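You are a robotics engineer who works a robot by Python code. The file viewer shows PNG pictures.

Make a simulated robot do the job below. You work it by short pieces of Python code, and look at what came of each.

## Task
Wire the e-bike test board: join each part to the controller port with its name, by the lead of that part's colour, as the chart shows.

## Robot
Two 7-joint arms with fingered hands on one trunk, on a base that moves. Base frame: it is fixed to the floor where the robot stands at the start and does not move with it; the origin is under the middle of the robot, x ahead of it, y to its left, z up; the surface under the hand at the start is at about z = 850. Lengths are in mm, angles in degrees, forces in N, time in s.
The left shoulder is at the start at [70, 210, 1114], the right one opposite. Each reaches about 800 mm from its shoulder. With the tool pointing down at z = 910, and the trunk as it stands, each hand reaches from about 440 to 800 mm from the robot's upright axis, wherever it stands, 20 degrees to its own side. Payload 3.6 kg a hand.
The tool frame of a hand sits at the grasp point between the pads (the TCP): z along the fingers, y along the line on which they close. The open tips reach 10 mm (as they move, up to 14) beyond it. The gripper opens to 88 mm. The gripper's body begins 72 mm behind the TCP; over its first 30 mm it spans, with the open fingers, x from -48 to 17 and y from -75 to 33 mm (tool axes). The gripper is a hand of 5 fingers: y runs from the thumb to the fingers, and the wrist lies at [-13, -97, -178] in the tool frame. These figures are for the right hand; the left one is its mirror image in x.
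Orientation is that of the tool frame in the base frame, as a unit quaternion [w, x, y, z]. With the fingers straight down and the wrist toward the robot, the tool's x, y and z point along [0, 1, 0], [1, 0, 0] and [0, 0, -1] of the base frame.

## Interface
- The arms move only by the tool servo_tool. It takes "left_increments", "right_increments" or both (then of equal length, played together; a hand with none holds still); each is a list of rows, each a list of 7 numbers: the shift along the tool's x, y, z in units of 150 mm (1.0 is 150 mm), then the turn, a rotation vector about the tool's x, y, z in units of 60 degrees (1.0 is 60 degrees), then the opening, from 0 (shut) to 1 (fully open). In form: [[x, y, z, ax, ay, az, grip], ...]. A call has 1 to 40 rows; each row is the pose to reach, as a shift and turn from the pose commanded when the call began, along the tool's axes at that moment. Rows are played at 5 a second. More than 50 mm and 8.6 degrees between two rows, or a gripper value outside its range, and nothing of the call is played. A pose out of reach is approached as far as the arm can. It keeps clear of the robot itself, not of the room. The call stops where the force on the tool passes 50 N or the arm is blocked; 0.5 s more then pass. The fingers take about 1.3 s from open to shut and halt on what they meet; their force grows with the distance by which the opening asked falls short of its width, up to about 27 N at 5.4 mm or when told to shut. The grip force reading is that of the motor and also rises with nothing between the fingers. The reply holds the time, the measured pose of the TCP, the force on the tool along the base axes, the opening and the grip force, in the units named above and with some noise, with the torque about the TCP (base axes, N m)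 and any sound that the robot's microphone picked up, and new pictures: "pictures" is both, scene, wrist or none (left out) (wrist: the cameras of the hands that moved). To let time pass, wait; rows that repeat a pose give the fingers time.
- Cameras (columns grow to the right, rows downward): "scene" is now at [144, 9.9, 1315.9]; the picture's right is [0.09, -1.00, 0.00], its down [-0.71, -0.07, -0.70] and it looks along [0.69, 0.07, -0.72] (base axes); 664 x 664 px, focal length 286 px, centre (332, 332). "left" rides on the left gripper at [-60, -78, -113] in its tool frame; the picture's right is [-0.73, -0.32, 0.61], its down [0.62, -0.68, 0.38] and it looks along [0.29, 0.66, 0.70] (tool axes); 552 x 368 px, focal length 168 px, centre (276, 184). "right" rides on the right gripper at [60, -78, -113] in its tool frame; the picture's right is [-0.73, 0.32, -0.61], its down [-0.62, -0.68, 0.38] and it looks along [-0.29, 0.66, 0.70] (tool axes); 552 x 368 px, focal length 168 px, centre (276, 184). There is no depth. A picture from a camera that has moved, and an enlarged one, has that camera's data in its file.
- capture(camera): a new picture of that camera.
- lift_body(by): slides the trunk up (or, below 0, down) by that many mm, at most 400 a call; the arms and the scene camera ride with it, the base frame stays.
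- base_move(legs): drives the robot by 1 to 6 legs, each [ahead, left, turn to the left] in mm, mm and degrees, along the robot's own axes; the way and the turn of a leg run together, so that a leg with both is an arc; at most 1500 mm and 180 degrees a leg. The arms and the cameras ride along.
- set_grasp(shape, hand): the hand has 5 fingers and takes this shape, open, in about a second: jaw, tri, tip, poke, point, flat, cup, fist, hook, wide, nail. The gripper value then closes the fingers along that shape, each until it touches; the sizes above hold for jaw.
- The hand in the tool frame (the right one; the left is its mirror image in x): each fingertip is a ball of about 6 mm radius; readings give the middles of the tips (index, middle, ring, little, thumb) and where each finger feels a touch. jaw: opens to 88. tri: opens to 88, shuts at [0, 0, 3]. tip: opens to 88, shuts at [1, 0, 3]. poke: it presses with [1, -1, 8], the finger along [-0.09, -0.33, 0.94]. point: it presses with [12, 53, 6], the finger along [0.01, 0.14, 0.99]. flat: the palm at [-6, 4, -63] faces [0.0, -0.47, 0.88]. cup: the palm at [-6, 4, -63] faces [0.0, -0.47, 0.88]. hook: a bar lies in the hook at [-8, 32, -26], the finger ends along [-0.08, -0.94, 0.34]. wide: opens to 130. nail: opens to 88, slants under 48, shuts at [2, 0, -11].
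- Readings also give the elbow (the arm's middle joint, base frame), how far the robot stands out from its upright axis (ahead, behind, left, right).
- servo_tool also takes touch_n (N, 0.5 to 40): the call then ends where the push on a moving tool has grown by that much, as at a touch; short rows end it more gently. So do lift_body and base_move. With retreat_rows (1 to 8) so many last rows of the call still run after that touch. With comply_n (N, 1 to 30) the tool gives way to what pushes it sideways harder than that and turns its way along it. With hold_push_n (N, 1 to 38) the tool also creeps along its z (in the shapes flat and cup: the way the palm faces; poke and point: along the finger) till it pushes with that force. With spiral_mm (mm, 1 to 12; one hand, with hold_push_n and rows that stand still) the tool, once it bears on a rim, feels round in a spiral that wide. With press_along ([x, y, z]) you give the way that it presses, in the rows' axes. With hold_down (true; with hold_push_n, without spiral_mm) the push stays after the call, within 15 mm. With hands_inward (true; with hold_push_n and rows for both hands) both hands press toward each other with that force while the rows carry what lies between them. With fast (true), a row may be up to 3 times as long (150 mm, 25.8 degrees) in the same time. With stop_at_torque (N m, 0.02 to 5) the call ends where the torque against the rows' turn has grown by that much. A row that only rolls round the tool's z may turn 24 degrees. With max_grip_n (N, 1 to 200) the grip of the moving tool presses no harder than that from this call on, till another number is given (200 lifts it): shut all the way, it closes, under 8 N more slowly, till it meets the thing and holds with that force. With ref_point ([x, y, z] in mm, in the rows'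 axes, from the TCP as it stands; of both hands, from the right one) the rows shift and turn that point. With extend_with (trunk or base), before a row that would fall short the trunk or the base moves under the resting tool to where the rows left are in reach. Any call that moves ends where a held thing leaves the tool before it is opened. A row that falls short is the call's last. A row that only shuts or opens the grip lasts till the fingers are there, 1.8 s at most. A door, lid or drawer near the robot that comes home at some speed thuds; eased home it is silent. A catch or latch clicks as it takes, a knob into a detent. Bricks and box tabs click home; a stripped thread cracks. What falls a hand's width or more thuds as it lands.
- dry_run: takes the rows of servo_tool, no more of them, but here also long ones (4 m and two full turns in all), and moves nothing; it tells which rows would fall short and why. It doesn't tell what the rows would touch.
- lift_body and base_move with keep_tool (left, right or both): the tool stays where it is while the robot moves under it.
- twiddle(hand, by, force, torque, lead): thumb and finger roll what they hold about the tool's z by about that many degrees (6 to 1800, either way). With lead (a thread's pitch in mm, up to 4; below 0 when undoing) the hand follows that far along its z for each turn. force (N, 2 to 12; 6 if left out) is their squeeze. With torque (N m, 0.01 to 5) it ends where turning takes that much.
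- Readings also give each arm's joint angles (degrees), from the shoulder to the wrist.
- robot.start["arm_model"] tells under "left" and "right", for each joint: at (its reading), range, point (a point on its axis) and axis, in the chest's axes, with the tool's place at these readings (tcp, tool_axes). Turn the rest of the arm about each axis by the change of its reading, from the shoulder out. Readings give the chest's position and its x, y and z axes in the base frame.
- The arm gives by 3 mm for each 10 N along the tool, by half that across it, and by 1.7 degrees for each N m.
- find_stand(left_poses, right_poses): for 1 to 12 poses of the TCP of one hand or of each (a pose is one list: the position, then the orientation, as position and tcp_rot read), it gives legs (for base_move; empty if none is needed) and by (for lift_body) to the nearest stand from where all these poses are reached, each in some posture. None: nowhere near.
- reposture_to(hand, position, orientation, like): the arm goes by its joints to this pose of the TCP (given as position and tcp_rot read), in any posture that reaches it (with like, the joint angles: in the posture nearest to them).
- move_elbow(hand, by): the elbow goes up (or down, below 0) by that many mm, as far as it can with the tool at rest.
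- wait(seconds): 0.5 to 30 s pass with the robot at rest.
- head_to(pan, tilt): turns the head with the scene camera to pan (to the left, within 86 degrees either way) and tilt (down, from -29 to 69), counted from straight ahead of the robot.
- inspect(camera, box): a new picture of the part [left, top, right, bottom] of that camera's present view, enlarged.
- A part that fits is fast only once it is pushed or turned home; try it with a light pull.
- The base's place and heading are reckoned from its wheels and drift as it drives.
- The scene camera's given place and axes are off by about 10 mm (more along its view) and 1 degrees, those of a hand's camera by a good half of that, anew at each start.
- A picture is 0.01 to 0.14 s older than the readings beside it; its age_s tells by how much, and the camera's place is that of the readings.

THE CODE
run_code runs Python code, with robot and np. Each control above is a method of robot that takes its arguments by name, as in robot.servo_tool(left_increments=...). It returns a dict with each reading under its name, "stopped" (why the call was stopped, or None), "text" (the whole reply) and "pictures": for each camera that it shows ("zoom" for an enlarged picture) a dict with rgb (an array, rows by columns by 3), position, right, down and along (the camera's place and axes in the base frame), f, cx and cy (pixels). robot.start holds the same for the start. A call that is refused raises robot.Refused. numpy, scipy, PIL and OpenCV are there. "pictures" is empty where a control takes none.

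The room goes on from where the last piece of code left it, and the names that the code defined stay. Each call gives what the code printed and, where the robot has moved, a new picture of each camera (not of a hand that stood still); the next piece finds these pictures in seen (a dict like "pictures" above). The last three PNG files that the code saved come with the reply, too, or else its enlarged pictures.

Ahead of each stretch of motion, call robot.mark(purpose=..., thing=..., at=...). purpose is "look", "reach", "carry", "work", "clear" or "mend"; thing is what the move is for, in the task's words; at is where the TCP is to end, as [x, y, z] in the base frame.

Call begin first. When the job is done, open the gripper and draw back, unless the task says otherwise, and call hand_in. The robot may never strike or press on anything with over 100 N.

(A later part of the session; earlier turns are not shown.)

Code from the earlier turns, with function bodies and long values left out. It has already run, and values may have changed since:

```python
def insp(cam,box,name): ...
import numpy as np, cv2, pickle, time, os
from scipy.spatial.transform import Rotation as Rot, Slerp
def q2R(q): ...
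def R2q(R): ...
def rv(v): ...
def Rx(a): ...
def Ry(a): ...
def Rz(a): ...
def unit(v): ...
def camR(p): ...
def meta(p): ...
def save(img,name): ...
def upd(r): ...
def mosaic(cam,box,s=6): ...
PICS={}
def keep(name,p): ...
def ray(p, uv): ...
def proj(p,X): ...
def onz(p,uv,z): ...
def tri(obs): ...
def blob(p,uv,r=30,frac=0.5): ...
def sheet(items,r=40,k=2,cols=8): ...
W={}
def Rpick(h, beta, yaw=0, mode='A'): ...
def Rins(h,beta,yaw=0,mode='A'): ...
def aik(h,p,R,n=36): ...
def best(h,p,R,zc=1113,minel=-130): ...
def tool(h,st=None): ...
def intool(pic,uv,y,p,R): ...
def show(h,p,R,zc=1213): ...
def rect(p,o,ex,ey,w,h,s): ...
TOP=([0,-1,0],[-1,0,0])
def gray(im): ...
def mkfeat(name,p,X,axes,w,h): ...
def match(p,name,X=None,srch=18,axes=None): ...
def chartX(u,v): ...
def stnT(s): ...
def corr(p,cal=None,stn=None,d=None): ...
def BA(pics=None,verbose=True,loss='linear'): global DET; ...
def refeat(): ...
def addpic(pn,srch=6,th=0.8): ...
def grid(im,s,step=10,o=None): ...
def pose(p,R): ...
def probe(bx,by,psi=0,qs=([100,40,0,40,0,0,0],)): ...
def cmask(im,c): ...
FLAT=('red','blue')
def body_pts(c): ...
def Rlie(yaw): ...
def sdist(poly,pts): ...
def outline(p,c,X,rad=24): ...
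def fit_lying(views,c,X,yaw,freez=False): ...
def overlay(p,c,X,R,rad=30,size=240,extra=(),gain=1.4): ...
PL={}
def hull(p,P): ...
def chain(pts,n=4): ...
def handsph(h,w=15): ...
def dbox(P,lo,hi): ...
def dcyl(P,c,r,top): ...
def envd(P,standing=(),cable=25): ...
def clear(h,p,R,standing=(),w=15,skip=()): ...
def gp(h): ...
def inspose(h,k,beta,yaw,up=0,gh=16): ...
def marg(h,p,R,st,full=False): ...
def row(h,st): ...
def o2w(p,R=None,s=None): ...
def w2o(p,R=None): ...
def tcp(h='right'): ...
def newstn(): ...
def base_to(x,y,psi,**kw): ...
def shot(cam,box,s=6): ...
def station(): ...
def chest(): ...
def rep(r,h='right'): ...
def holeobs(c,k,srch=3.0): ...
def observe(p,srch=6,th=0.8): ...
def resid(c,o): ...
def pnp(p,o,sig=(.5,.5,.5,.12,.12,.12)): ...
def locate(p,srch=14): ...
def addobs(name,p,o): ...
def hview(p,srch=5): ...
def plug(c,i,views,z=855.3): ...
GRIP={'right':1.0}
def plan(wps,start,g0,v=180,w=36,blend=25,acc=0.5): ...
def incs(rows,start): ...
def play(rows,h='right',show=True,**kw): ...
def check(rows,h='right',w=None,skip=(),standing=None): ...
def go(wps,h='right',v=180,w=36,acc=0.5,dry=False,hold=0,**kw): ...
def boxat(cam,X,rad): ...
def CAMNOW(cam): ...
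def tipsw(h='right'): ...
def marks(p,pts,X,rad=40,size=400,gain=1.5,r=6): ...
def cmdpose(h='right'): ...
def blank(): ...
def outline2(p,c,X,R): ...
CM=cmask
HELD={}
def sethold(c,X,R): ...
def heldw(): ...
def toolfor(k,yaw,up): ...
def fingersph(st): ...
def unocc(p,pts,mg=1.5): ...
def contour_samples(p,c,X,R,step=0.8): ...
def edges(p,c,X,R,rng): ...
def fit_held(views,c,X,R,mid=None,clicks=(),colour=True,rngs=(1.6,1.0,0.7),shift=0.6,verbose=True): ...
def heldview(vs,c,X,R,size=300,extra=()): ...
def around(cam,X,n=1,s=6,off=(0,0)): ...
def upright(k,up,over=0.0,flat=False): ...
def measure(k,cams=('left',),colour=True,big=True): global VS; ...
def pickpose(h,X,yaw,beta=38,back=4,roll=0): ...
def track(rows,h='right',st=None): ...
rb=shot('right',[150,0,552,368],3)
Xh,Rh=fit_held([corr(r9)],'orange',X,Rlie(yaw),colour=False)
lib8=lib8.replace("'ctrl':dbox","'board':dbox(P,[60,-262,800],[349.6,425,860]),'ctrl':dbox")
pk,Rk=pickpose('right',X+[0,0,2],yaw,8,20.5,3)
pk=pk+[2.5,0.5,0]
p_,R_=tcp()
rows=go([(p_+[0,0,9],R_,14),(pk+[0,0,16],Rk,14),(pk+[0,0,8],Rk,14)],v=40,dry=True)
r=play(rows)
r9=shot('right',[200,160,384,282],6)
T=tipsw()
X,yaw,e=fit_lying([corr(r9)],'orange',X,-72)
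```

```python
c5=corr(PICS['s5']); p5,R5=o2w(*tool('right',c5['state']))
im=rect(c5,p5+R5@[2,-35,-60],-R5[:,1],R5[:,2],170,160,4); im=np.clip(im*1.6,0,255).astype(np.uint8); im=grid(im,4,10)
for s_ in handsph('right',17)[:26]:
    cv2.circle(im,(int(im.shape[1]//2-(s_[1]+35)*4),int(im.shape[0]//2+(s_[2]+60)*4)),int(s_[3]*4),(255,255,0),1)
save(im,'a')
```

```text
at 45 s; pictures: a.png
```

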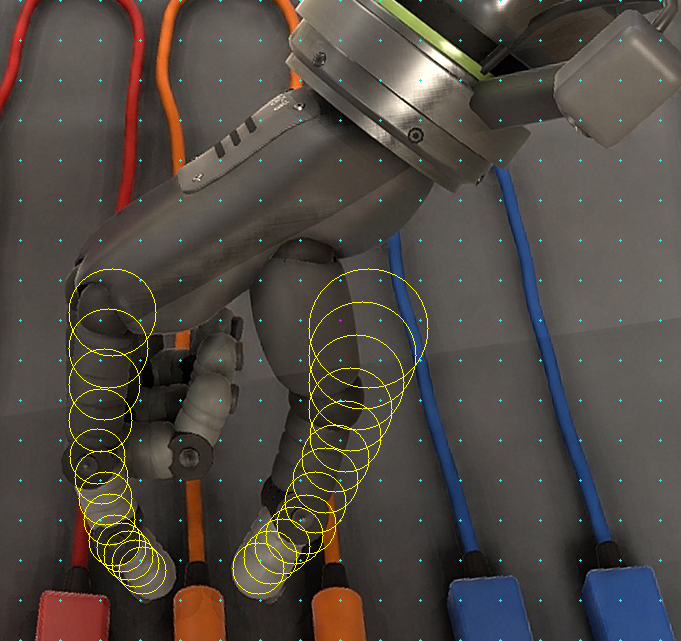

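```python
lib8=lib8.replace("[1,-g-12,-9,7.5],[2,-g*0.5-29,-31,9],[3,-42,-58,15]","[1,-g-11,-10,7.5],[2,-g*0.6-23,-33,9],[3,-g*0.3-22,-62,14]").replace("[[-8,-3,-36,6],[-8,5,-22,6.5],[-8,24,-22,7],[-6,22,-60,9]]","[[-8,-3,-39,6],[-8,3,-26,6.5],[-8,22,-27,7],[-6,22,-60,9]]").replace("[[-21,-7,-42,6],[-22,2,-27,6.5],[-23,20,-25,7],[-22,21,-60,9]]","[[-21,-7,-46,6],[-22,0,-32,6.5],[-23,19,-30,7],[-22,21,-60,9]]")
open('lib8.py','w').write(lib8); exec(lib8)
p_,R_=tcp()
r=go([(p_+[-3.6,-0.5,0],R_,14),(p_+[-3.6,-0.5,-11],R_,14)],v=15,touch_n=2.5); print(tipsw())
p_,R_=tcp(); r=play([(p_+[-0.5,0,0],R_,0.0)],max_grip_n=4); print(r['right_fingertips'],tipsw())
r9=shot('right',[200,160,384,282],6); T=tipsw()
save(np.hstack([marks(corr(r9),T,T.mean(0),35,350)]),'a')
```

```text
t 47.4 stop stopped in row 8 (right hand): the force on the tool changed by as much as was asked; the commanded pose now lies on the row's line, as far along as the tool got | p [371.8 263.3 860.2] F [0.8, -0.5, 1.5] M [0.02, -0.03, 0.01] w 14.4 g 0.0 q [90, 0, -118, 96, 47, -63, 116]
   > right_touch: [[0.1, 12.9, 10.3], -, -, -, -]
   > right joints allow a turn about the tool's z of: [70.0, -150.0]
   > stopped in row 8 (right hand): the force on the tool changed by as much as was asked; the commanded pose now lies on the row's line, as far along as the tool got
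[[383.56 267.29 855.88]
 [359.5  258.55 858.9 ]]
t 48.7 stop None | p [371.7 263.3 860.1] F [-0.1, -0.4, 0.6] M [0.01, 0.0, 0.02] w 0.2 g 2.9 q [90, 0, -118, 96, 47, -63, 116]
   > right_touch: [[1.1, 0.9, 5.0], -, -, -, [0.6, -5.4, 4.0]]
   > right joints allow a turn about the tool's z of: [70.0, -150.0]
[[0.9, 4.8, 4.4], [-7.1, -2.8, -43.1], [-21.4, -5.9, -48.7], [-29.4, -6.7, -54.4], [-0.3, -10.5, 2.1]] [[375.59 266.19 855.63]
 [361.63 260.05 858.51]]
at 49 s; pictures: scene, right, a.png
```

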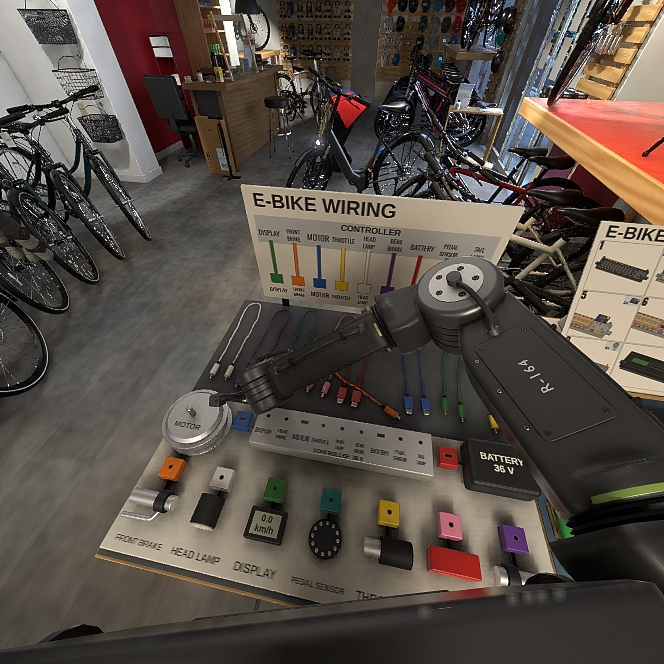

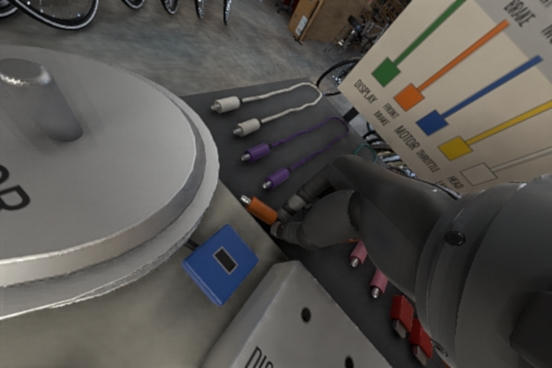

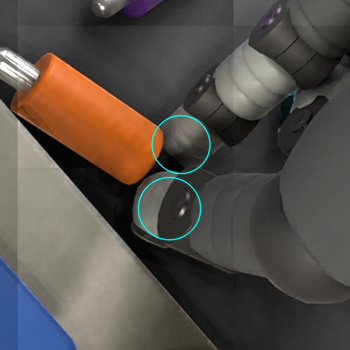

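```python
p_,R_=tcp()
r=go([(p_+[15,-2,0.8],R_,0)],v=25); print(tipsw())
p_,R_=tcp(); r=go([(p_,R_,12),(p_+[-3,5,16],R_,19)],v=40); print(tipsw())
r9=shot('right',[200,160,384,282],6); T=tipsw()
X,yaw,e=fit_lying([corr(r9)],'orange',np.array([374,278,856.5]),-62); print(X,yaw,e)
save(np.hstack([overlay(corr(r9),'orange',X,Rlie(yaw),size=350,rad=45)]),'a')
```

```text
t 50.5 stop None | p [385.9 260.5 860.8] F [-0.6, -0.4, 0.6] M [0.02, -0.01, 0.01] w 0.2 g 3.0 q [87, 2, -116, 94, 46, -64, 112]
   > right_touch: [[1.2, 0.5, 5.2], -, -, -, [0.1, -4.9, 4.1]]
   > right joints allow a turn about the tool's z of: [70.0, -140.0]
[[389.78 263.34 856.33]
 [375.82 257.2  859.21]]
t 52.1 stop None | p [381.9 264.  877.8] F [0.3, 0.2, 0.2] M [-0.02, 0.0, 0.02] w 17.5 g 0.2 q [88, 2, -114, 95, 47, -65, 111]
   > right joints allow a turn about the tool's z of: [60.0, -70.0]
[[395.63 268.62 873.24]
 [366.42 259.7  877.19]]
[376.02 280.51 856.5 ] -76.18528367343349 0.08799440902851657
at 52 s; pictures: scene, right, a.png
```

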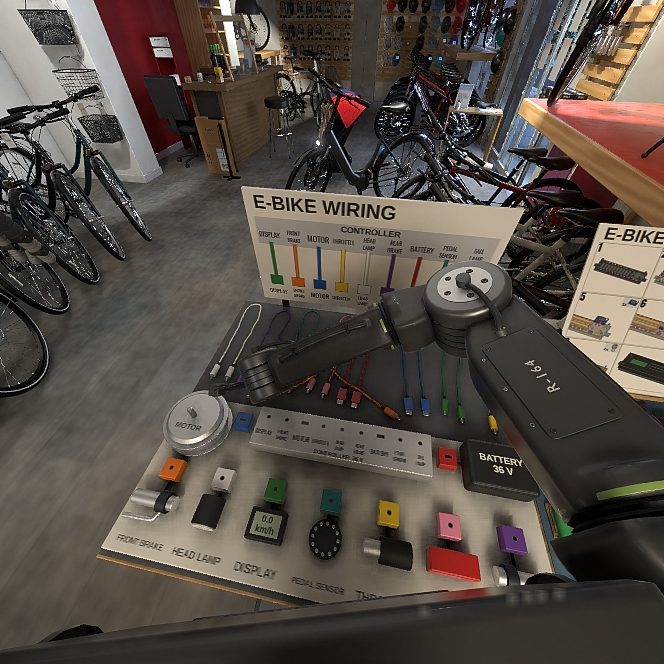

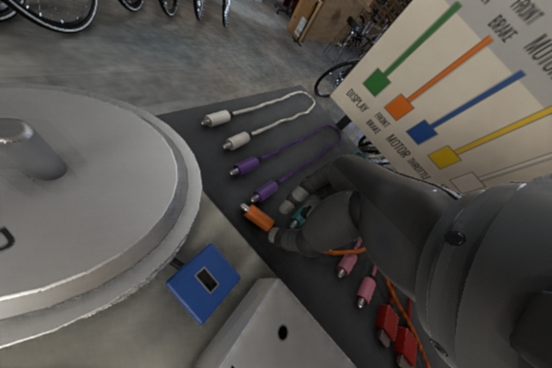

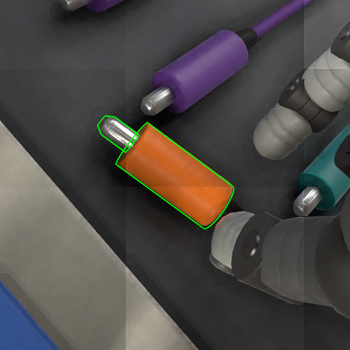

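```python
pk,Rk=pickpose('right',X+[0,0,1],yaw,30,3,3)
rows=go([(pk+[1,-2,18],Rk,19),(pk+[0,0,7],Rk,19)],v=50,dry=True); r=play(rows); print(tipsw(),tcp()[0]-pk)
r=go([(pk+[0,0,-3],Rk,19)],v=12,touch_n=3); print(tipsw())
r9=shot('right',[235,185,327,246],6); T=tipsw()
X2,yaw2,e=fit_lying([corr(r9)],'orange',X,yaw); print(X2,yaw2,'tips in plug',(T-X2)@Rlie(yaw2))
save(np.hstack([marks(corr(r9),T,T.mean(0),35,350)]),'a')
```

```text
rows 7 min clear [(7.1, 'board', 14, 6), (8.4, 'board', 14, 5)] | dry: every row is in reach right fingertips at the last pose, as now bent (base frame): [[392.0, 283.0, 861.0], [383.0, 252.0, 896.0], [384.0, 236.0, 895.0], [385.0, 225.0, 895.0], [362.0, 274.0, 865.0]]
t 53.8 stop None | p [378.2 277.1 865.6] F [-1.0, 0.3, 0.2] M [0.01, 0.01, 0.01] w 17.5 g 0.0 q [80, 11, -111, 100, 28, -55, 129]
   > right joints allow a turn about the tool's z of: [140.0, -160.0]
[[391.97 282.04 861.36]
 [362.38 274.48 865.38]] [0.09 1.08 6.34]
t 55.5 stop stopped in row 6 (right hand): the force on the tool changed by as much as was asked; the commanded pose now lies on the row's line, as far along as the tool got | p [378.7 278.  861.2] F [0.2, 1.4, 1.2] M [0.02, -0.01, 0.03] w 18.3 g 0.1 q [79, 11, -111, 100, 27, -55, 129]
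   > right_touch: [[-4.6, 16.3, 9.2], -, -, -, -]
   > right joints allow a turn about the tool's z of: [130.0, -160.0]
   > stopped in row 6 (right hand): the force on the tool changed by as much as was asked; the commanded pose now lies on the row's line, as far along as the tool got
[[392.48 283.03 857.66]
 [362.8  274.98 859.54]]
[375.17 280.02 856.5 ] -75.51402674992947 tips in plug [[  1.16  17.51  -1.41]
 [  3.04 -13.24  -1.79]]
at 56 s; pictures: scene, right, a.png
```

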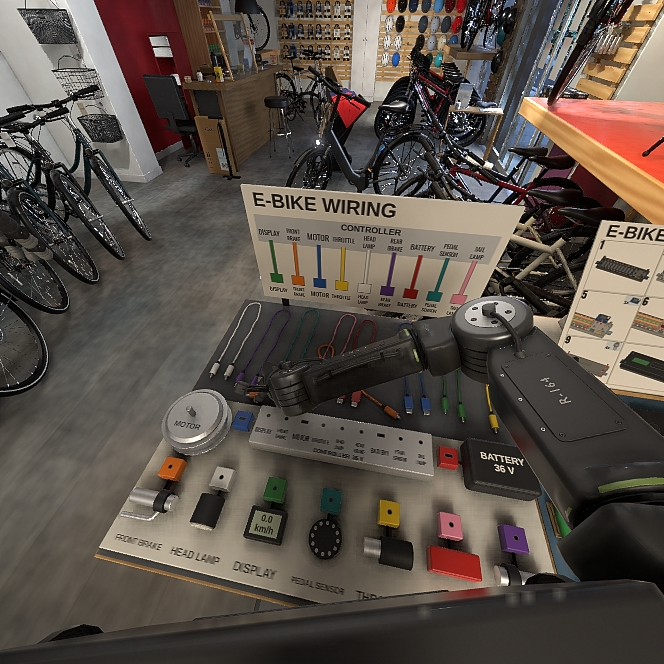

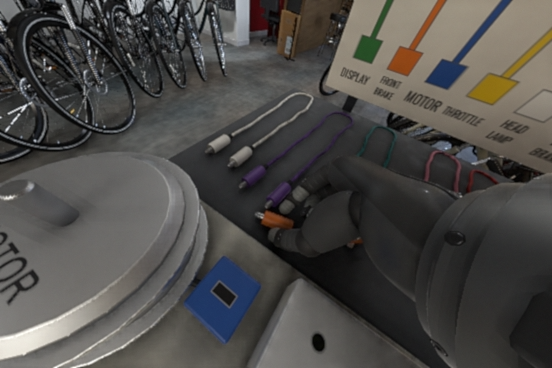

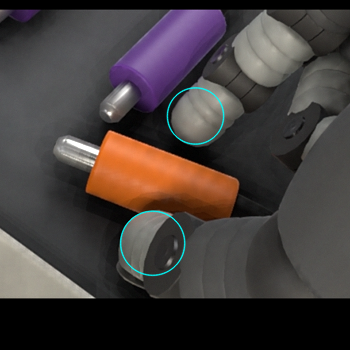

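```python
def down(h='right'): return (tcp(h)[1].T@np.array([0,0,-1.])).tolist()
p_,R_=tcp(); sh=-Rlie(yaw2)[:,1]*1.8
r=play([(p_+sh,R_,19/88),(p_+sh,R_,19/88)],hold_push_n=4,press_along=down()); print(tipsw())
p_,R_=tcp(); r=play([(p_,R_,0.0)],max_grip_n=6,hold_push_n=4,press_along=down()); print(r['right_fingertips'],tipsw())
p_,R_=tcp(); r=go([(p_+[0,0,22],R_,0)],v=50); print(r['right_fingertips'],tipsw())
r9=shot('right',[235,185,327,246],6); T=tipsw(); l9=around('left',T.mean(0))
vs=[corr(r9),corr(l9)]
Xh,Rh=fit_held(vs,'orange',X2+[0,0,21],Rlie(yaw2),T.mean(0),shift=1); sethold('orange',Xh,Rh)
save(heldview(vs,'orange',Xh,Rh,330),'a')
```

```text
t 56.4 stop None | p [378.4 276.2 861.1] F [1.2, -0.4, 4.3] M [-0.01, -0.09, 0.0] w 19.3 g 0.0 q [79, 11, -111, 100, 27, -55, 129]
   > right_touch: [[-5.1, 18.0, 9.0], -, -, -, -]
   > right joints allow a turn about the tool's z of: [130.0, -160.0]
[[394.38 281.03 857.2 ]
 [362.5  273.17 859.39]]
t 57.9 stop None | p [377.9 275.9 860.7] F [0.2, -0.3, 3.3] M [-0.02, 0.02, -0.04] w 5.9 g 2.9 q [78, 11, -111, 100, 27, -55, 129]
   > right_touch: [[-0.8, 6.7, 6.7], -, -, -, [0.0, -7.5, 3.4]]
   > right joints allow a turn about the tool's z of: [130.0, -160.0]
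[[1.1, 8.9, 4.5], [-7.9, -2.3, -45.7], [-21.5, -6.4, -51.3], [-29.9, -6.1, -55.5], [0.3, -10.9, 3.4]] [[385.63 281.12 856.9 ]
 [366.77 275.15 858.45]]
t 59.4 stop None | p [377.9 276.  883. ] F [-0.2, 0.5, -0.3] M [-0.03, 0.0, -0.03] w 3.4 g 2.9 q [81, 12, -109, 102, 30, -57, 127]
   > right_touch: [[0.0, 5.5, 5.0], -, -, -, [0.6, -5.8, 4.1]]
   > right joints allow a turn about the tool's z of: [140.0, -170.0]
[[-0.5, 10.1, 3.4], [-7.9, -2.3, -45.7], [-20.8, -5.1, -51.8], [-31.1, -5.1, -57.2], [0.3, -10.9, 3.4]] [[387.28 279.6  879.31]
 [366.77 275.29 880.75]]
fit pts [('r', 0, 27), ('r', 1, 23), ('l', 0, 37), ('l', 1, 23)] shift [-0.18 -0.73  0.14] sd [0.37 0.22 0.79 0.5  1.3 ]
held: centre [ 0.73 -0.95  4.63] axis [0.84 0.04 0.54] pitch 33.0 skew 2.2 pinch in plug [ 0.55  0.63 -1.34] wide [-0.01  1.   -0.06]
at 60 s; pictures: scene, right, a.png
```

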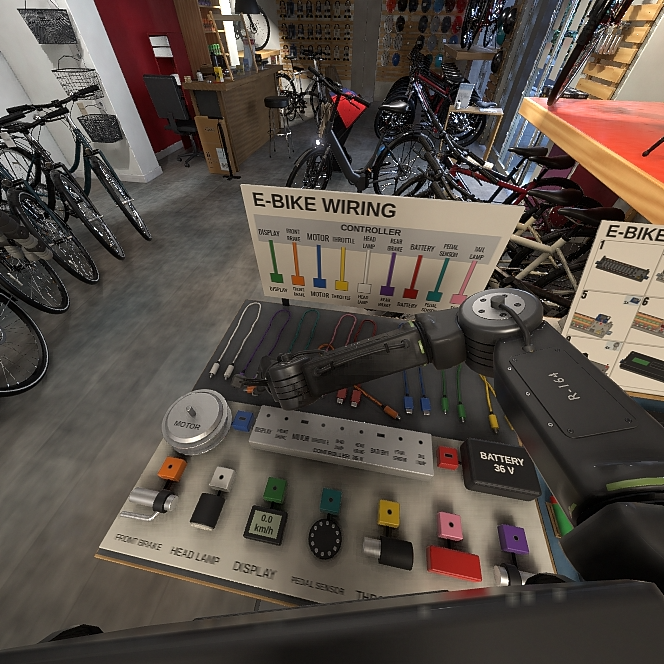

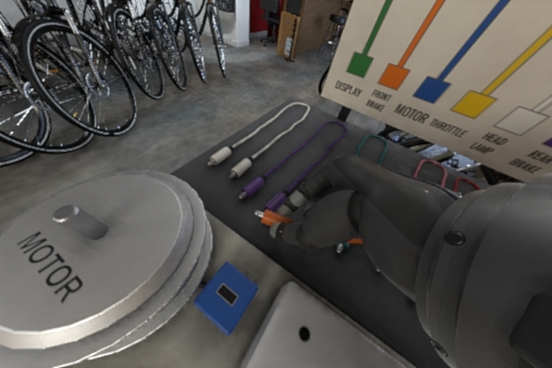

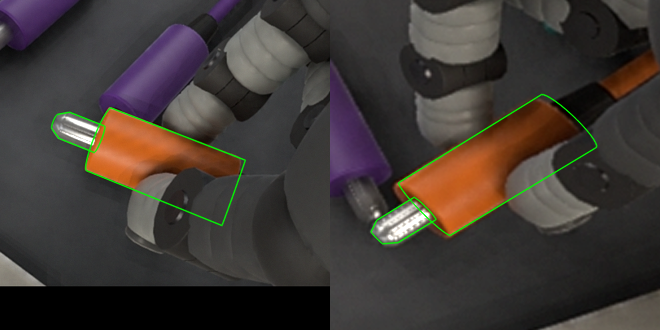

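```python
p_,R_=tcp(); pt,Rt=toolfor('c_orange',50,10)
Rm=Slerp([0,1],Rot.from_matrix([R_,Rt]))
wps=[(p_+[0,-10,55],Rm(0.15).as_matrix(),0),(pt+[25,35,35],Rm(0.6).as_matrix(),0),(pt+[5,5,12],Rm(0.93).as_matrix(),0),(pt,Rt,0)]
rows=go(wps,dry=True,v=150,w=41); track(rows)
robot.mark(purpose='carry',thing='orange lead to the FRONT BRAKE port',at=w2o(pt).tolist())
r=play(rows,max_grip_n=7); print(r['right_fingertips'],tcp()[0]-pt)
if not r['stopped']: Xh,Rh=measure('c_orange')
else: blank()
```

```text
rows 20 min clear [(18.1, 'ctrl', 19, 0), (21.9, 'ctrl', 17, 1)] | dry: every row is in reach right fingertips at the last pose, as now bent (base frame): [[306.0, 196.0, 930.0], [288.0, 161.0, 963.0], [292.0, 161.0, 978.0], [293.0, 162.0, 989.0], [321.0, 182.0, 931.0]]
track: max err 0.0 min margin 10 end q [ 103.   23. -137.  129.  -32.  -31.   52.] max step 5.0
t 64.0 stop None | p [310.9 187.4 931.8] F [0.3, 0.2, -0.4] M [-0.01, 0.02, 0.03] w 3.7 g 2.8 q [101, 25, -135, 130, -29, -30, 47]
   > right_touch: [[0.5, 5.6, 5.7], -, -, -, [0.4, -5.7, 4.4]]
   > right joints allow a turn about the tool's z of: [180.0, -60.0]
[[-0.5, 10.1, 3.4], [-7.9, -2.3, -45.7], [-20.8, -5.1, -51.8], [-31.1, -5.1, -57.2], [0.8, -10.9, 2.7]] [-1.56 -0.3  -0.72]
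right n 9 res 0.06 0.12 d [-1.05 -0.   -0.21 -0.07  0.01 -0.17]
left n 4 res 0.03 0.06 d [-0.04  0.26 -0.05  0.14  0.05  0.1 ]
fit pts [('r', 0, 22), ('r', 1, 5), ('l', 0, 16)] shift [0.24 0.07 0.03] sd [0.16 0.35 0.35 1.16 1.3 ]
held: centre [-1.52  5.14 17.67] axis [0.27 0.43 0.86] pitch 72.6 skew 25.4 pinch in plug [  6.02  -0.02 -14.52] wide [-0.25  0.9  -0.37]
tip-hole [ 4.41 29.07 10.59] lean xy deg [ 5.16 44.1 ] wide [-0.78  0.49  0.38]
at 64 s; pictures: scene, right, a.png
```

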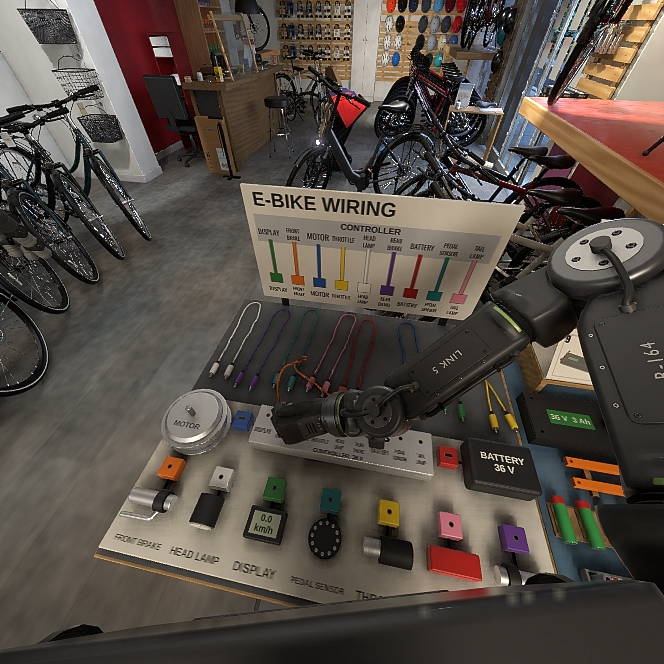

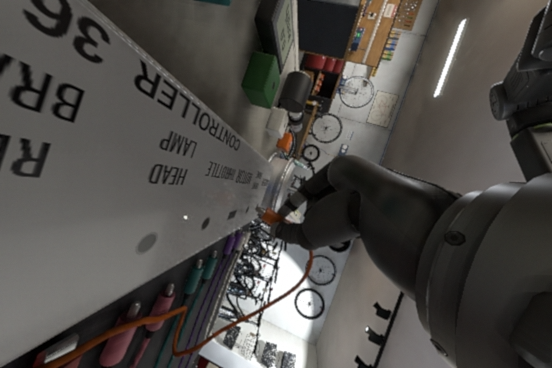

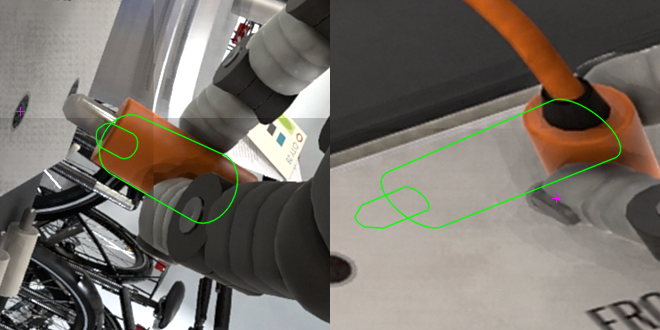

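```python
def refit(k,X0=None,R0=None,colour=False,rngs=(2.0,1.4,1.0,0.7),clicks=(),size=330):
    c=HELD['c']; rr=VS[0]; dd=rr.get('d',np.zeros(6)); Q=rv(np.radians(dd[3:])); pos=rr['position']
    T=lambda Y:Q@(Y-(pos-dd[:3]))+pos
    p,Rt=tcp(); Xh,Rh=p+Rt@HELD['X0'],Rt@HELD['R0']
    X,R=fit_held(VS,c,T(Xh) if X0 is None else X0,Q@Rh if R0 is None else R0,T(tipsw().mean(0)),colour=colour,rngs=rngs,shift=0.3,clicks=clicks)
    sethold(c,X,R); a=R[:,2]; print('tip-hole',X+23.6*a-W[k],'lean xy deg',np.degrees(np.arcsin(a[:2])),'wide',R[:,1])
    save(heldview(VS,c,X,R,size,extra=[W[k]]),'a'); return X,R
a=unit([0.84,0.04,0.54]); y=unit(np.array([0,1,0])-a*a[1]); HELD['X0']=np.array([0.73,-0.95,4.63]); HELD['R0']=np.stack([np.cross(y,a),y,a],1)
Xh,Rh=refit('c_orange',size=420)
```

```text
fit pts [('r', 0, 28), ('r', 1, 17), ('l', 0, 21)] shift [-0.3  -0.07 -0.05] sd [0.15 0.31 0.17 0.76 0.56]
held: centre [ 1.44 -1.24  5.33] axis [0.84 0.14 0.53] pitch 32.1 skew 8.1 pinch in plug [ 1.25  1.16 -2.16] wide [-0.12  0.99 -0.07]
tip-hole [-3.33  1.02  8.43] lean xy deg [-5.18  3.37] wide [-0.73  0.68  0.11]
at 64 s; pictures: a.png
```

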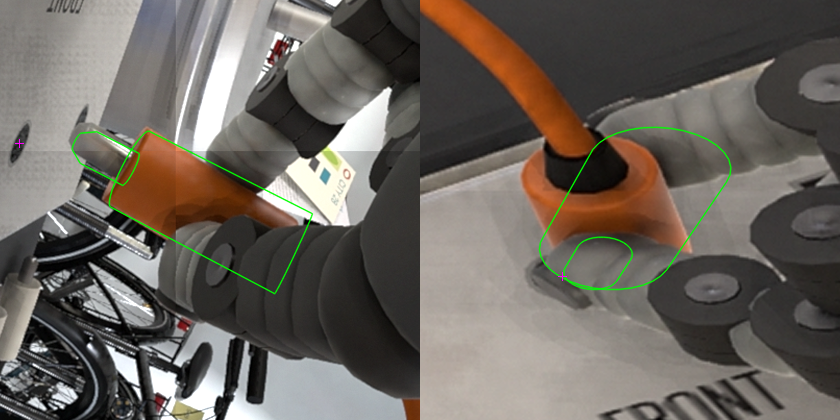

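```python
lib14 = r'''
def cscore(views,c,X,R,cache):
    b,pn=body_pts(c); s=0
    for i,p in enumerate(views):
        if i not in cache:
            k=p['f']/((X-p['position'])@p['along']); u=proj(p,X); r=30*k; g=np.arange(-r,r,0.6*k); pts=np.stack(np.meshgrid(u[0]+g,u[1]+g),-1).reshape(-1,2)
            H,Wd=p['rgb'].shape[:2]; pts=pts[(pts[:,0]>3)&(pts[:,1]>3)&(pts[:,0]<Wd-3)&(pts[:,1]<H-3)]
            m=CM(p['rgb'],c)[np.round(pts[:,1]).astype(int),np.round(pts[:,0]).astype(int)]; w=np.where(m,1.0,np.where(unocc(p,pts,1.0),-0.8,0.0))
            cache[i]=(pts[w!=0],w[w!=0],k)
        pts,w,k=cache[i]; s+=(w/(1+np.exp(np.clip(sdist(hull(p,b[::2 if c not in FLAT else 1]@R.T+X),pts)/k/0.35,-30,30)))).sum()
    return s*0.36
def coarse(views,c,X,R,mid,ay):
    """search the pivot about the pinch line (ay), then polish"""
    from scipy.optimize import minimize
    cache={}; cscore(views,c,X,R,cache); ax=unit(np.cross(ay,R[:,2]))
    def pose_(x):
        Q=rv(ay*np.radians(x[0]))@rv(ax*np.radians(x[1])); R2=Q@R; return mid+Q@(X-mid)+R2@x[2:5],R2
    f=lambda x:-cscore(views,c,*pose_(x),cache)+(x[0]/15)**2+(x[1]/5)**2+(x[2]/0.8)**2+(x[3]/0.5)**2+(x[4]/1.0)**2
    x=min([np.array([a,s,0,0,0.]) for a in range(-60,61,6) for s in(-12,-6,0,6,12)],key=f)
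    x=minimize(f,x,method='Nelder-Mead',options=dict(initial_simplex=x+np.vstack([np.zeros(5),np.diag([4,3,1,.7,1])]),maxfev=260,xatol=.05,fatol=.05)).x
    print('coarse',x); return pose_(x)
def refit(k,rngs=(1.2,0.8,0.6),clicks=(),size=330,search=True):
    c=HELD['c']; rr=VS[0]; dd=rr.get('d',np.zeros(6)); Q=rv(np.radians(dd[3:])); pos=rr['position']
    T=lambda Y:Q@(Y-(pos-dd[:3]))+pos
    p,Rt=tcp(); Xh,Rh=T(p+Rt@HELD['X0']),Q@Rt@HELD['R0']; tp=tipsw(); mid=T(tp.mean(0))
    if search: Xh,Rh=coarse(VS,c,Xh,Rh,mid,Q@Rt[:,1])
    X,R=fit_held(VS,c,Xh,Rh,mid,colour=False,rngs=rngs,shift=0.3,clicks=clicks)
    sethold(c,X,R); a=R[:,2]
    if k: print('tip-hole',X+23.6*a-W[k],'lean xy deg',np.degrees(np.arcsin(a[:2])),'wide',R[:,1])
    save(heldview(VS,c,X,R,size,extra=[W[k]] if k else []),'a'); return X,R
'''
open('lib14.py','w').write(lib14); exec(lib14)
t=time.time(); Xh,Rh=refit('c_orange',size=420); print(time.time()-t)
```

```text
coarse [16.14  1.79 -2.71 -0.1  -0.22]
fit pts [('r', 0, 29), ('r', 1, 17), ('l', 0, 30)] shift [-0.02  0.01 -0.02] sd [0.14 0.28 0.16 0.56 0.3 ]
held: centre [ 1.04 -0.56  7.18] axis [0.96 0.01 0.28] pitch 16.4 skew 0.7 pinch in plug [ 3.71  0.17 -2.02] wide [-0.01  1.    0.  ]
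tip-hole [-4.69 -3.95  8.59] lean xy deg [-10.27 -13.05] wide [-0.73  0.68 -0.02]
7.679726839065552
at 64 s; pictures: a.png
```

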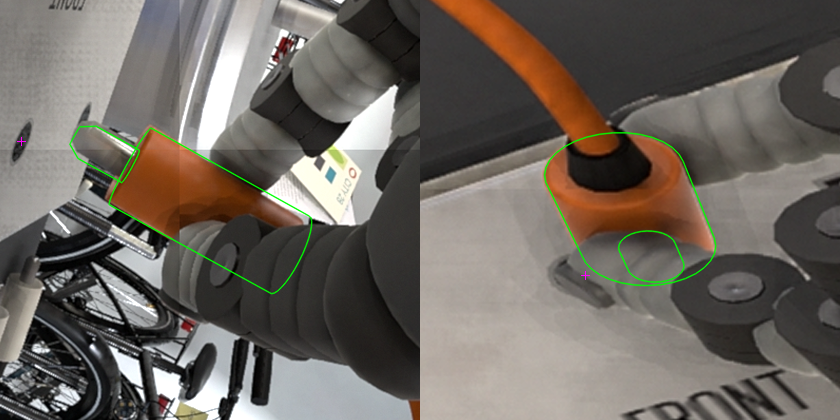

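```python
def look(k,cams=('left',),big=True,**kw):
    global VS
    HELD['X0'],HELD['R0']=HELD['X'].copy(),HELD['R'].copy()
    Xh,Rh=heldw(); rr=shot('right',[200,160,382,280],6); VS=[]
    if big:
        rb=shot('right',[0,60,300,330],3); o=hview(rb); rr['d']=rb.get('d',np.zeros(6)); HELD['rb']=(rb,o)
    VS.append(corr(rr))
    for cam in cams:
        p=around(cam,Xh,2 if cam=='left' else 1); o=hview(p); VS.append(corr(p))
    return refit(k,**kw)
def rel(ds,g=0.0,**kw):
    p,R=tcp(); return play([(p+np.array(d,float),R,g) for d in ds],**kw)
e=-(Xh+23.6*Rh[:,2]-W['c_orange']); p0=tcp()[0]
robot.mark(purpose='work',thing='orange plug into the FRONT BRAKE port',at=w2o(p0+e+[0,0,-9]).tolist())
r=rel([[e[0],e[1],-3],[e[0],e[1],-7],[e[0],e[1],e[2]-1.5]]); print(r['right_fingertips'],tcp()[0]-p0,e)
if not r['stopped']: Xh,Rh=look('c_orange',size=400)
else: blank()
```

```text
t 65.9 stop None | p [316.4 190.7 921. ] F [0.5, 1.0, 2.4] M [0.03, 0.03, -0.01] w 3.8 g 5.3 q [99, 25, -134, 128, -30, -29, 47]
   > right_touch: [[0.0, 5.7, 4.8], -, -, -, [-0.9, -5.9, 3.4]]
   > right joints allow a turn about the tool's z of: [180.0, -60.0]
[[-0.1, 8.2, 4.4], [-7.9, -2.3, -45.7], [-20.8, -5.1, -51.8], [-31.1, -5.1, -57.2], [-0.3, -9.4, 3.2]] [  5.51   3.28 -10.8 ] [ 4.69  3.95 -8.59]
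right n 5 res 0.03 0.09 d [-1.28  0.8   0.22 -0.07 -0.09 -0.17]
left n 3 res 0.04 0.06 d [-0.02  0.23 -0.12  0.14  0.04  0.09]
coarse [-0.55  0.57 -0.17  0.01 -1.06]
fit pts [('r', 0, 24), ('r', 1, 21), ('l', 0, 26)] shift [-0.1   0.02 -0.06] sd [0.15 0.28 0.14 0.58 0.38]
held: centre [-0.31  0.16  7.01] axis [0.96 0.02 0.26] pitch 15.2 skew 1.1 pinch in plug [ 3.11 -0.78 -0.76] wide [-0.02  1.    0.01]
tip-hole [ 0.27  0.08 -0.87] lean xy deg [-11.23 -13.57] wide [-0.73  0.69 -0.02]
at 66 s; pictures: scene, right, a.png
```

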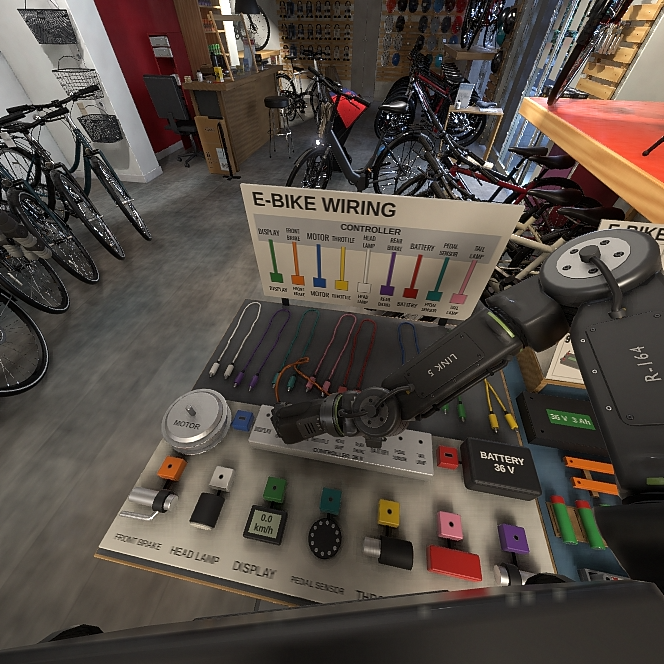

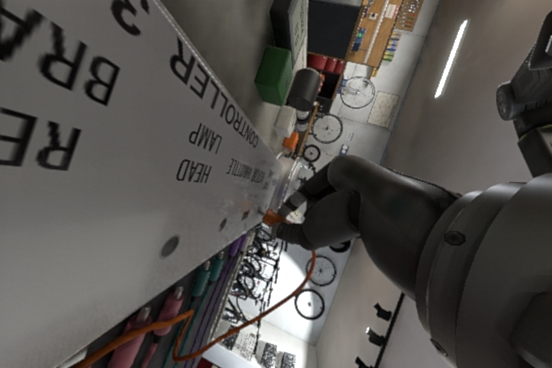

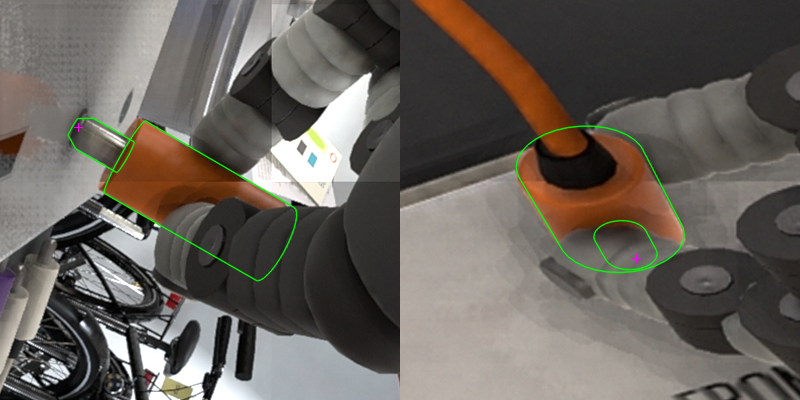

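```python
p0=tcp()[0]; lat=np.r_[(Rh[:,2]*24.4)[:2],0]
r=rel([lat*t for t in (0.35,0.7,1,1,1)],hold_push_n=4,press_along=down()); print(r['right_fingertips'],tcp()[0]-p0,lat)
Xh,Rh=look('c_orange',size=400)
```

```text
t 67.7 stop stopped in row 5 (right hand): the held thing left the tool; the commanded pose is now the measured one | p [312.1 184.8 919.2] F [0.0, -0.3, 0.8] M [-0.03, 0.0, -0.02] w 0.0 g 5.7 q [99, 25, -135, 129, -30, -30, 46]
   > right_mean force: [-0.01, 0.69, 1.46]
   > right joints allow a turn about the tool's z of: [180.0, -60.0]
   > stopped in row 5 (right hand): the held thing left the tool; the commanded pose is now the measured one
[[1.0, 3.4, 4.0], [-7.3, -2.6, -40.5], [-20.3, -6.0, -46.2], [-30.4, -6.8, -52.2], [-0.4, -6.1, 2.8]] [-4.32 -5.89 -1.8 ] [-4.75 -5.73  0.  ]
right n 5 res 0.03 0.05 d [-0.74  0.64  1.51  0.05  0.1  -0.1 ]
left n 3 res 0.05 0.06 d [-0.01  0.21 -0.13  0.14  0.04  0.09]
coarse [-9.    3.69  4.6  -0.1   0.72]
fit pts [('r', 0, 11), ('l', 0, 13)] shift [-0.01  0.07 -0.03] sd [0.24 0.36 0.17 1.48 0.55]
held: centre [-0.07  0.03  2.36] axis [ 0.89 -0.    0.46] pitch 27.3 skew -0.2 pinch in plug [-0.77 -1.37  0.81] wide [-0.    1.    0.01]
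tip-hole [-3.07 -5.7  -1.32] lean xy deg [-2.26 -5.91] wide [-0.73  0.68 -0.04]
at 69 s; pictures: scene, right, a.png
```

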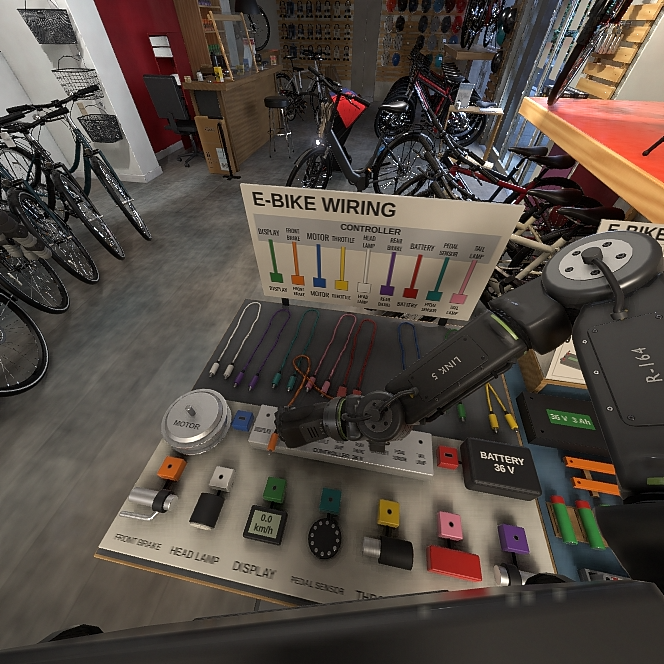

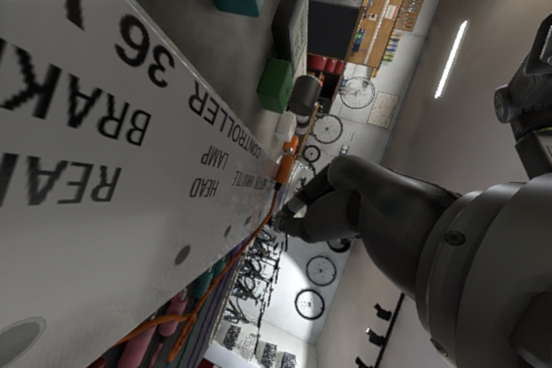

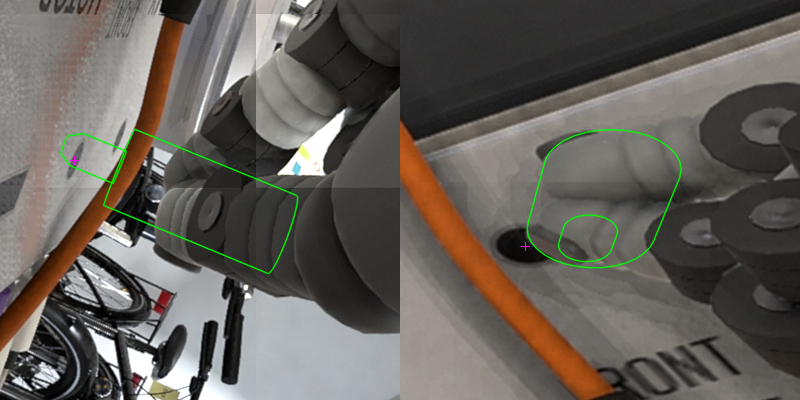

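```python
s10=shot('scene',[230,330,450,470],6); o=hview(s10); l10=shot('left',[420,120,552,260],6); o=hview(l10); r10=shot('right',[220,110,404,293],6)
vs=[corr(s10),corr(l10),corr(r10)]
X=onz(vs[0],((272-230)*6,(443-330)*6),902.5); print(X)
X,yaw,e=fit_lying(vs[:2],'orange',X,0,True); print(X,yaw,e)
Xh,Rh=fit_held(vs,'orange',X,Rlie(yaw),colour=False); print(Xh,Rh[:,2])
save(np.hstack([overlay(v,'orange',Xh,Rh,size=400,rad=60) for v in vs]),'a')
save(r10['rgb'][330:1000,250:1000],'b')
```

```text
scene n 7 res 0.01 0.05 d [-0.21 -0.08  0.01 -0.01  0.13 -0.06]
left n 3 res 0.05 0.06 d [-0.01  0.22 -0.12  0.14  0.04  0.09]
[263.03 199.48 902.5 ]
[265.36 198.47 901.36] 0.7712766888435362 0.36582640279453926
fit pts [('s', 0, 81), ('s', 1, 15), ('l', 0, 111), ('l', 1, 32), ('r', 0, 85), ('r', 1, 24)] shift [-0.55 -0.54  1.22] sd [0.11 0.47 0.09 0.13 0.18]
[265.5  198.96 900.52] [-1.   -0.02 -0.01]
at 69 s; pictures: a.png, b.png
```

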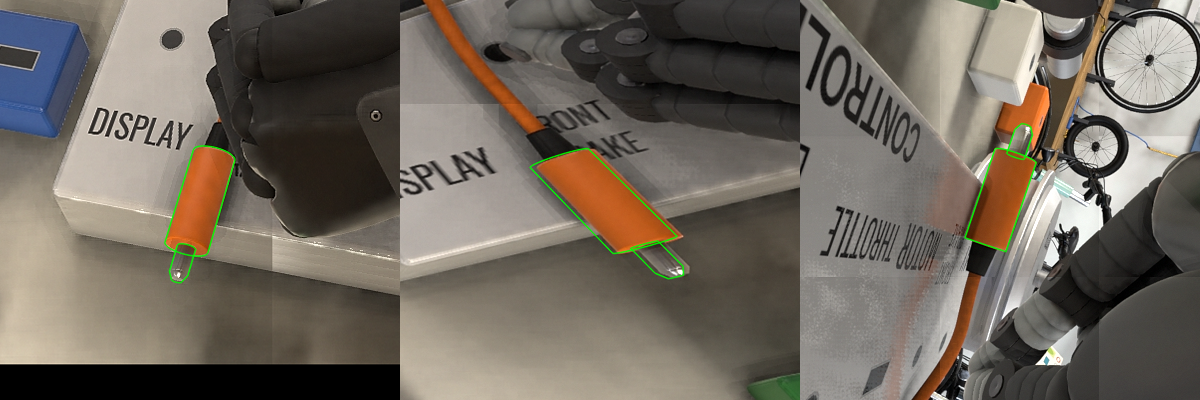

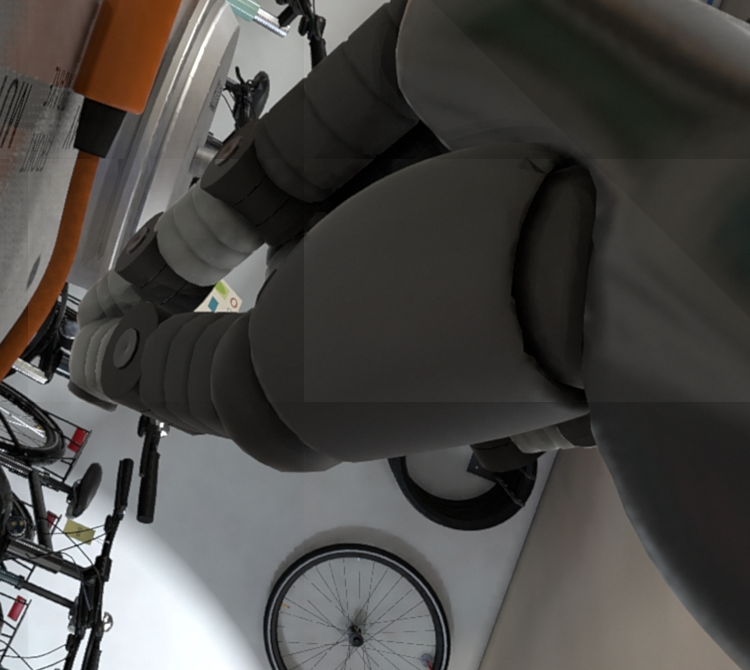

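```python
X=np.array([265.5,198.7,902.0]); yaw=1; PL['orange',0]=(X,yaw)
pk,Rk=pickpose('right',X,yaw,30,3,0)
p_,R_=tcp(); Rm=Slerp([0,1],Rot.from_matrix([R_,Rk]))
rows=go([(p_+[0,0,35],Rm(0.15).as_matrix(),20),(pk+[0,0,55],Rm(0.9).as_matrix(),30),(pk+[0,0,45],Rk,30)],dry=True,w=40); track(rows)
robot.mark(purpose='mend',thing='dropped orange plug',at=w2o(pk).tolist())
r=play(rows,max_grip_n=200)
r=upd(robot.set_grasp(shape='nail',hand='right')); GRIP['right']=1.0; print(r['right_fingertips'])
p_,R_=tcp()
r=play([(p_,R_,22/88)]); print(r['right_fingertips'])
T=tipsw(); s11=around('scene',T.mean(0)); r11=shot('right',[220,150,404,272],6); l11=around('left',T.mean(0))
save(np.hstack([marks(corr(v),T,T.mean(0),40,450) for v in (s11,r11,l11)]),'a')
```

```text
rows 15 min clear [(19.5, 'ctrl', 0, 0), (30.3, 'ctrl', 13, 1)] | dry: every row is in reach right fingertips at the last pose, as now bent (base frame): [[266.0, 203.0, 948.0], [299.0, 197.0, 988.0], [313.0, 195.0, 985.0], [324.0, 194.0, 985.0], [268.0, 195.0, 947.0]]
track: max err 0.0 min margin 4 end q [ 119.    4. -143.  107.   33.   24.  101.] max step 9.0
t 72.6 stop None | p [269.2 199.2 949.7] F [0.0, 0.1, 0.1] M [0.02, 0.0, -0.01] w 28.0 g 0.0 q [118, 6, -140, 108, 25, 22, 108]
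   > right joints allow a turn about the tool's z of: [50.0, -70.0]
[[0.5, 47.9, 1.4], [-7.2, -3.0, -38.5], [-20.3, -6.0, -46.2], [-31.2, -6.6, -51.6], [-0.1, -50.0, 0.8]]
t 75.8 stop None | p [269.5 199.2 949.1] F [-0.1, 0.2, 0.0] M [0.02, -0.02, 0.02] w 20.1 g 0.1 q [118, 6, -140, 108, 25, 22, 108]
   > right_mean force: [0.02, 0.12, -0.08]
   > right joints allow a turn about the tool's z of: [50.0, -70.0]
[[1.6, 15.1, -11.4], [-8.1, -2.9, -39.8], [-20.3, -6.0, -46.2], [-30.4, -6.7, -52.1], [1.5, -17.3, -12.4]]
at 76 s; pictures: scene, right, a.png
```

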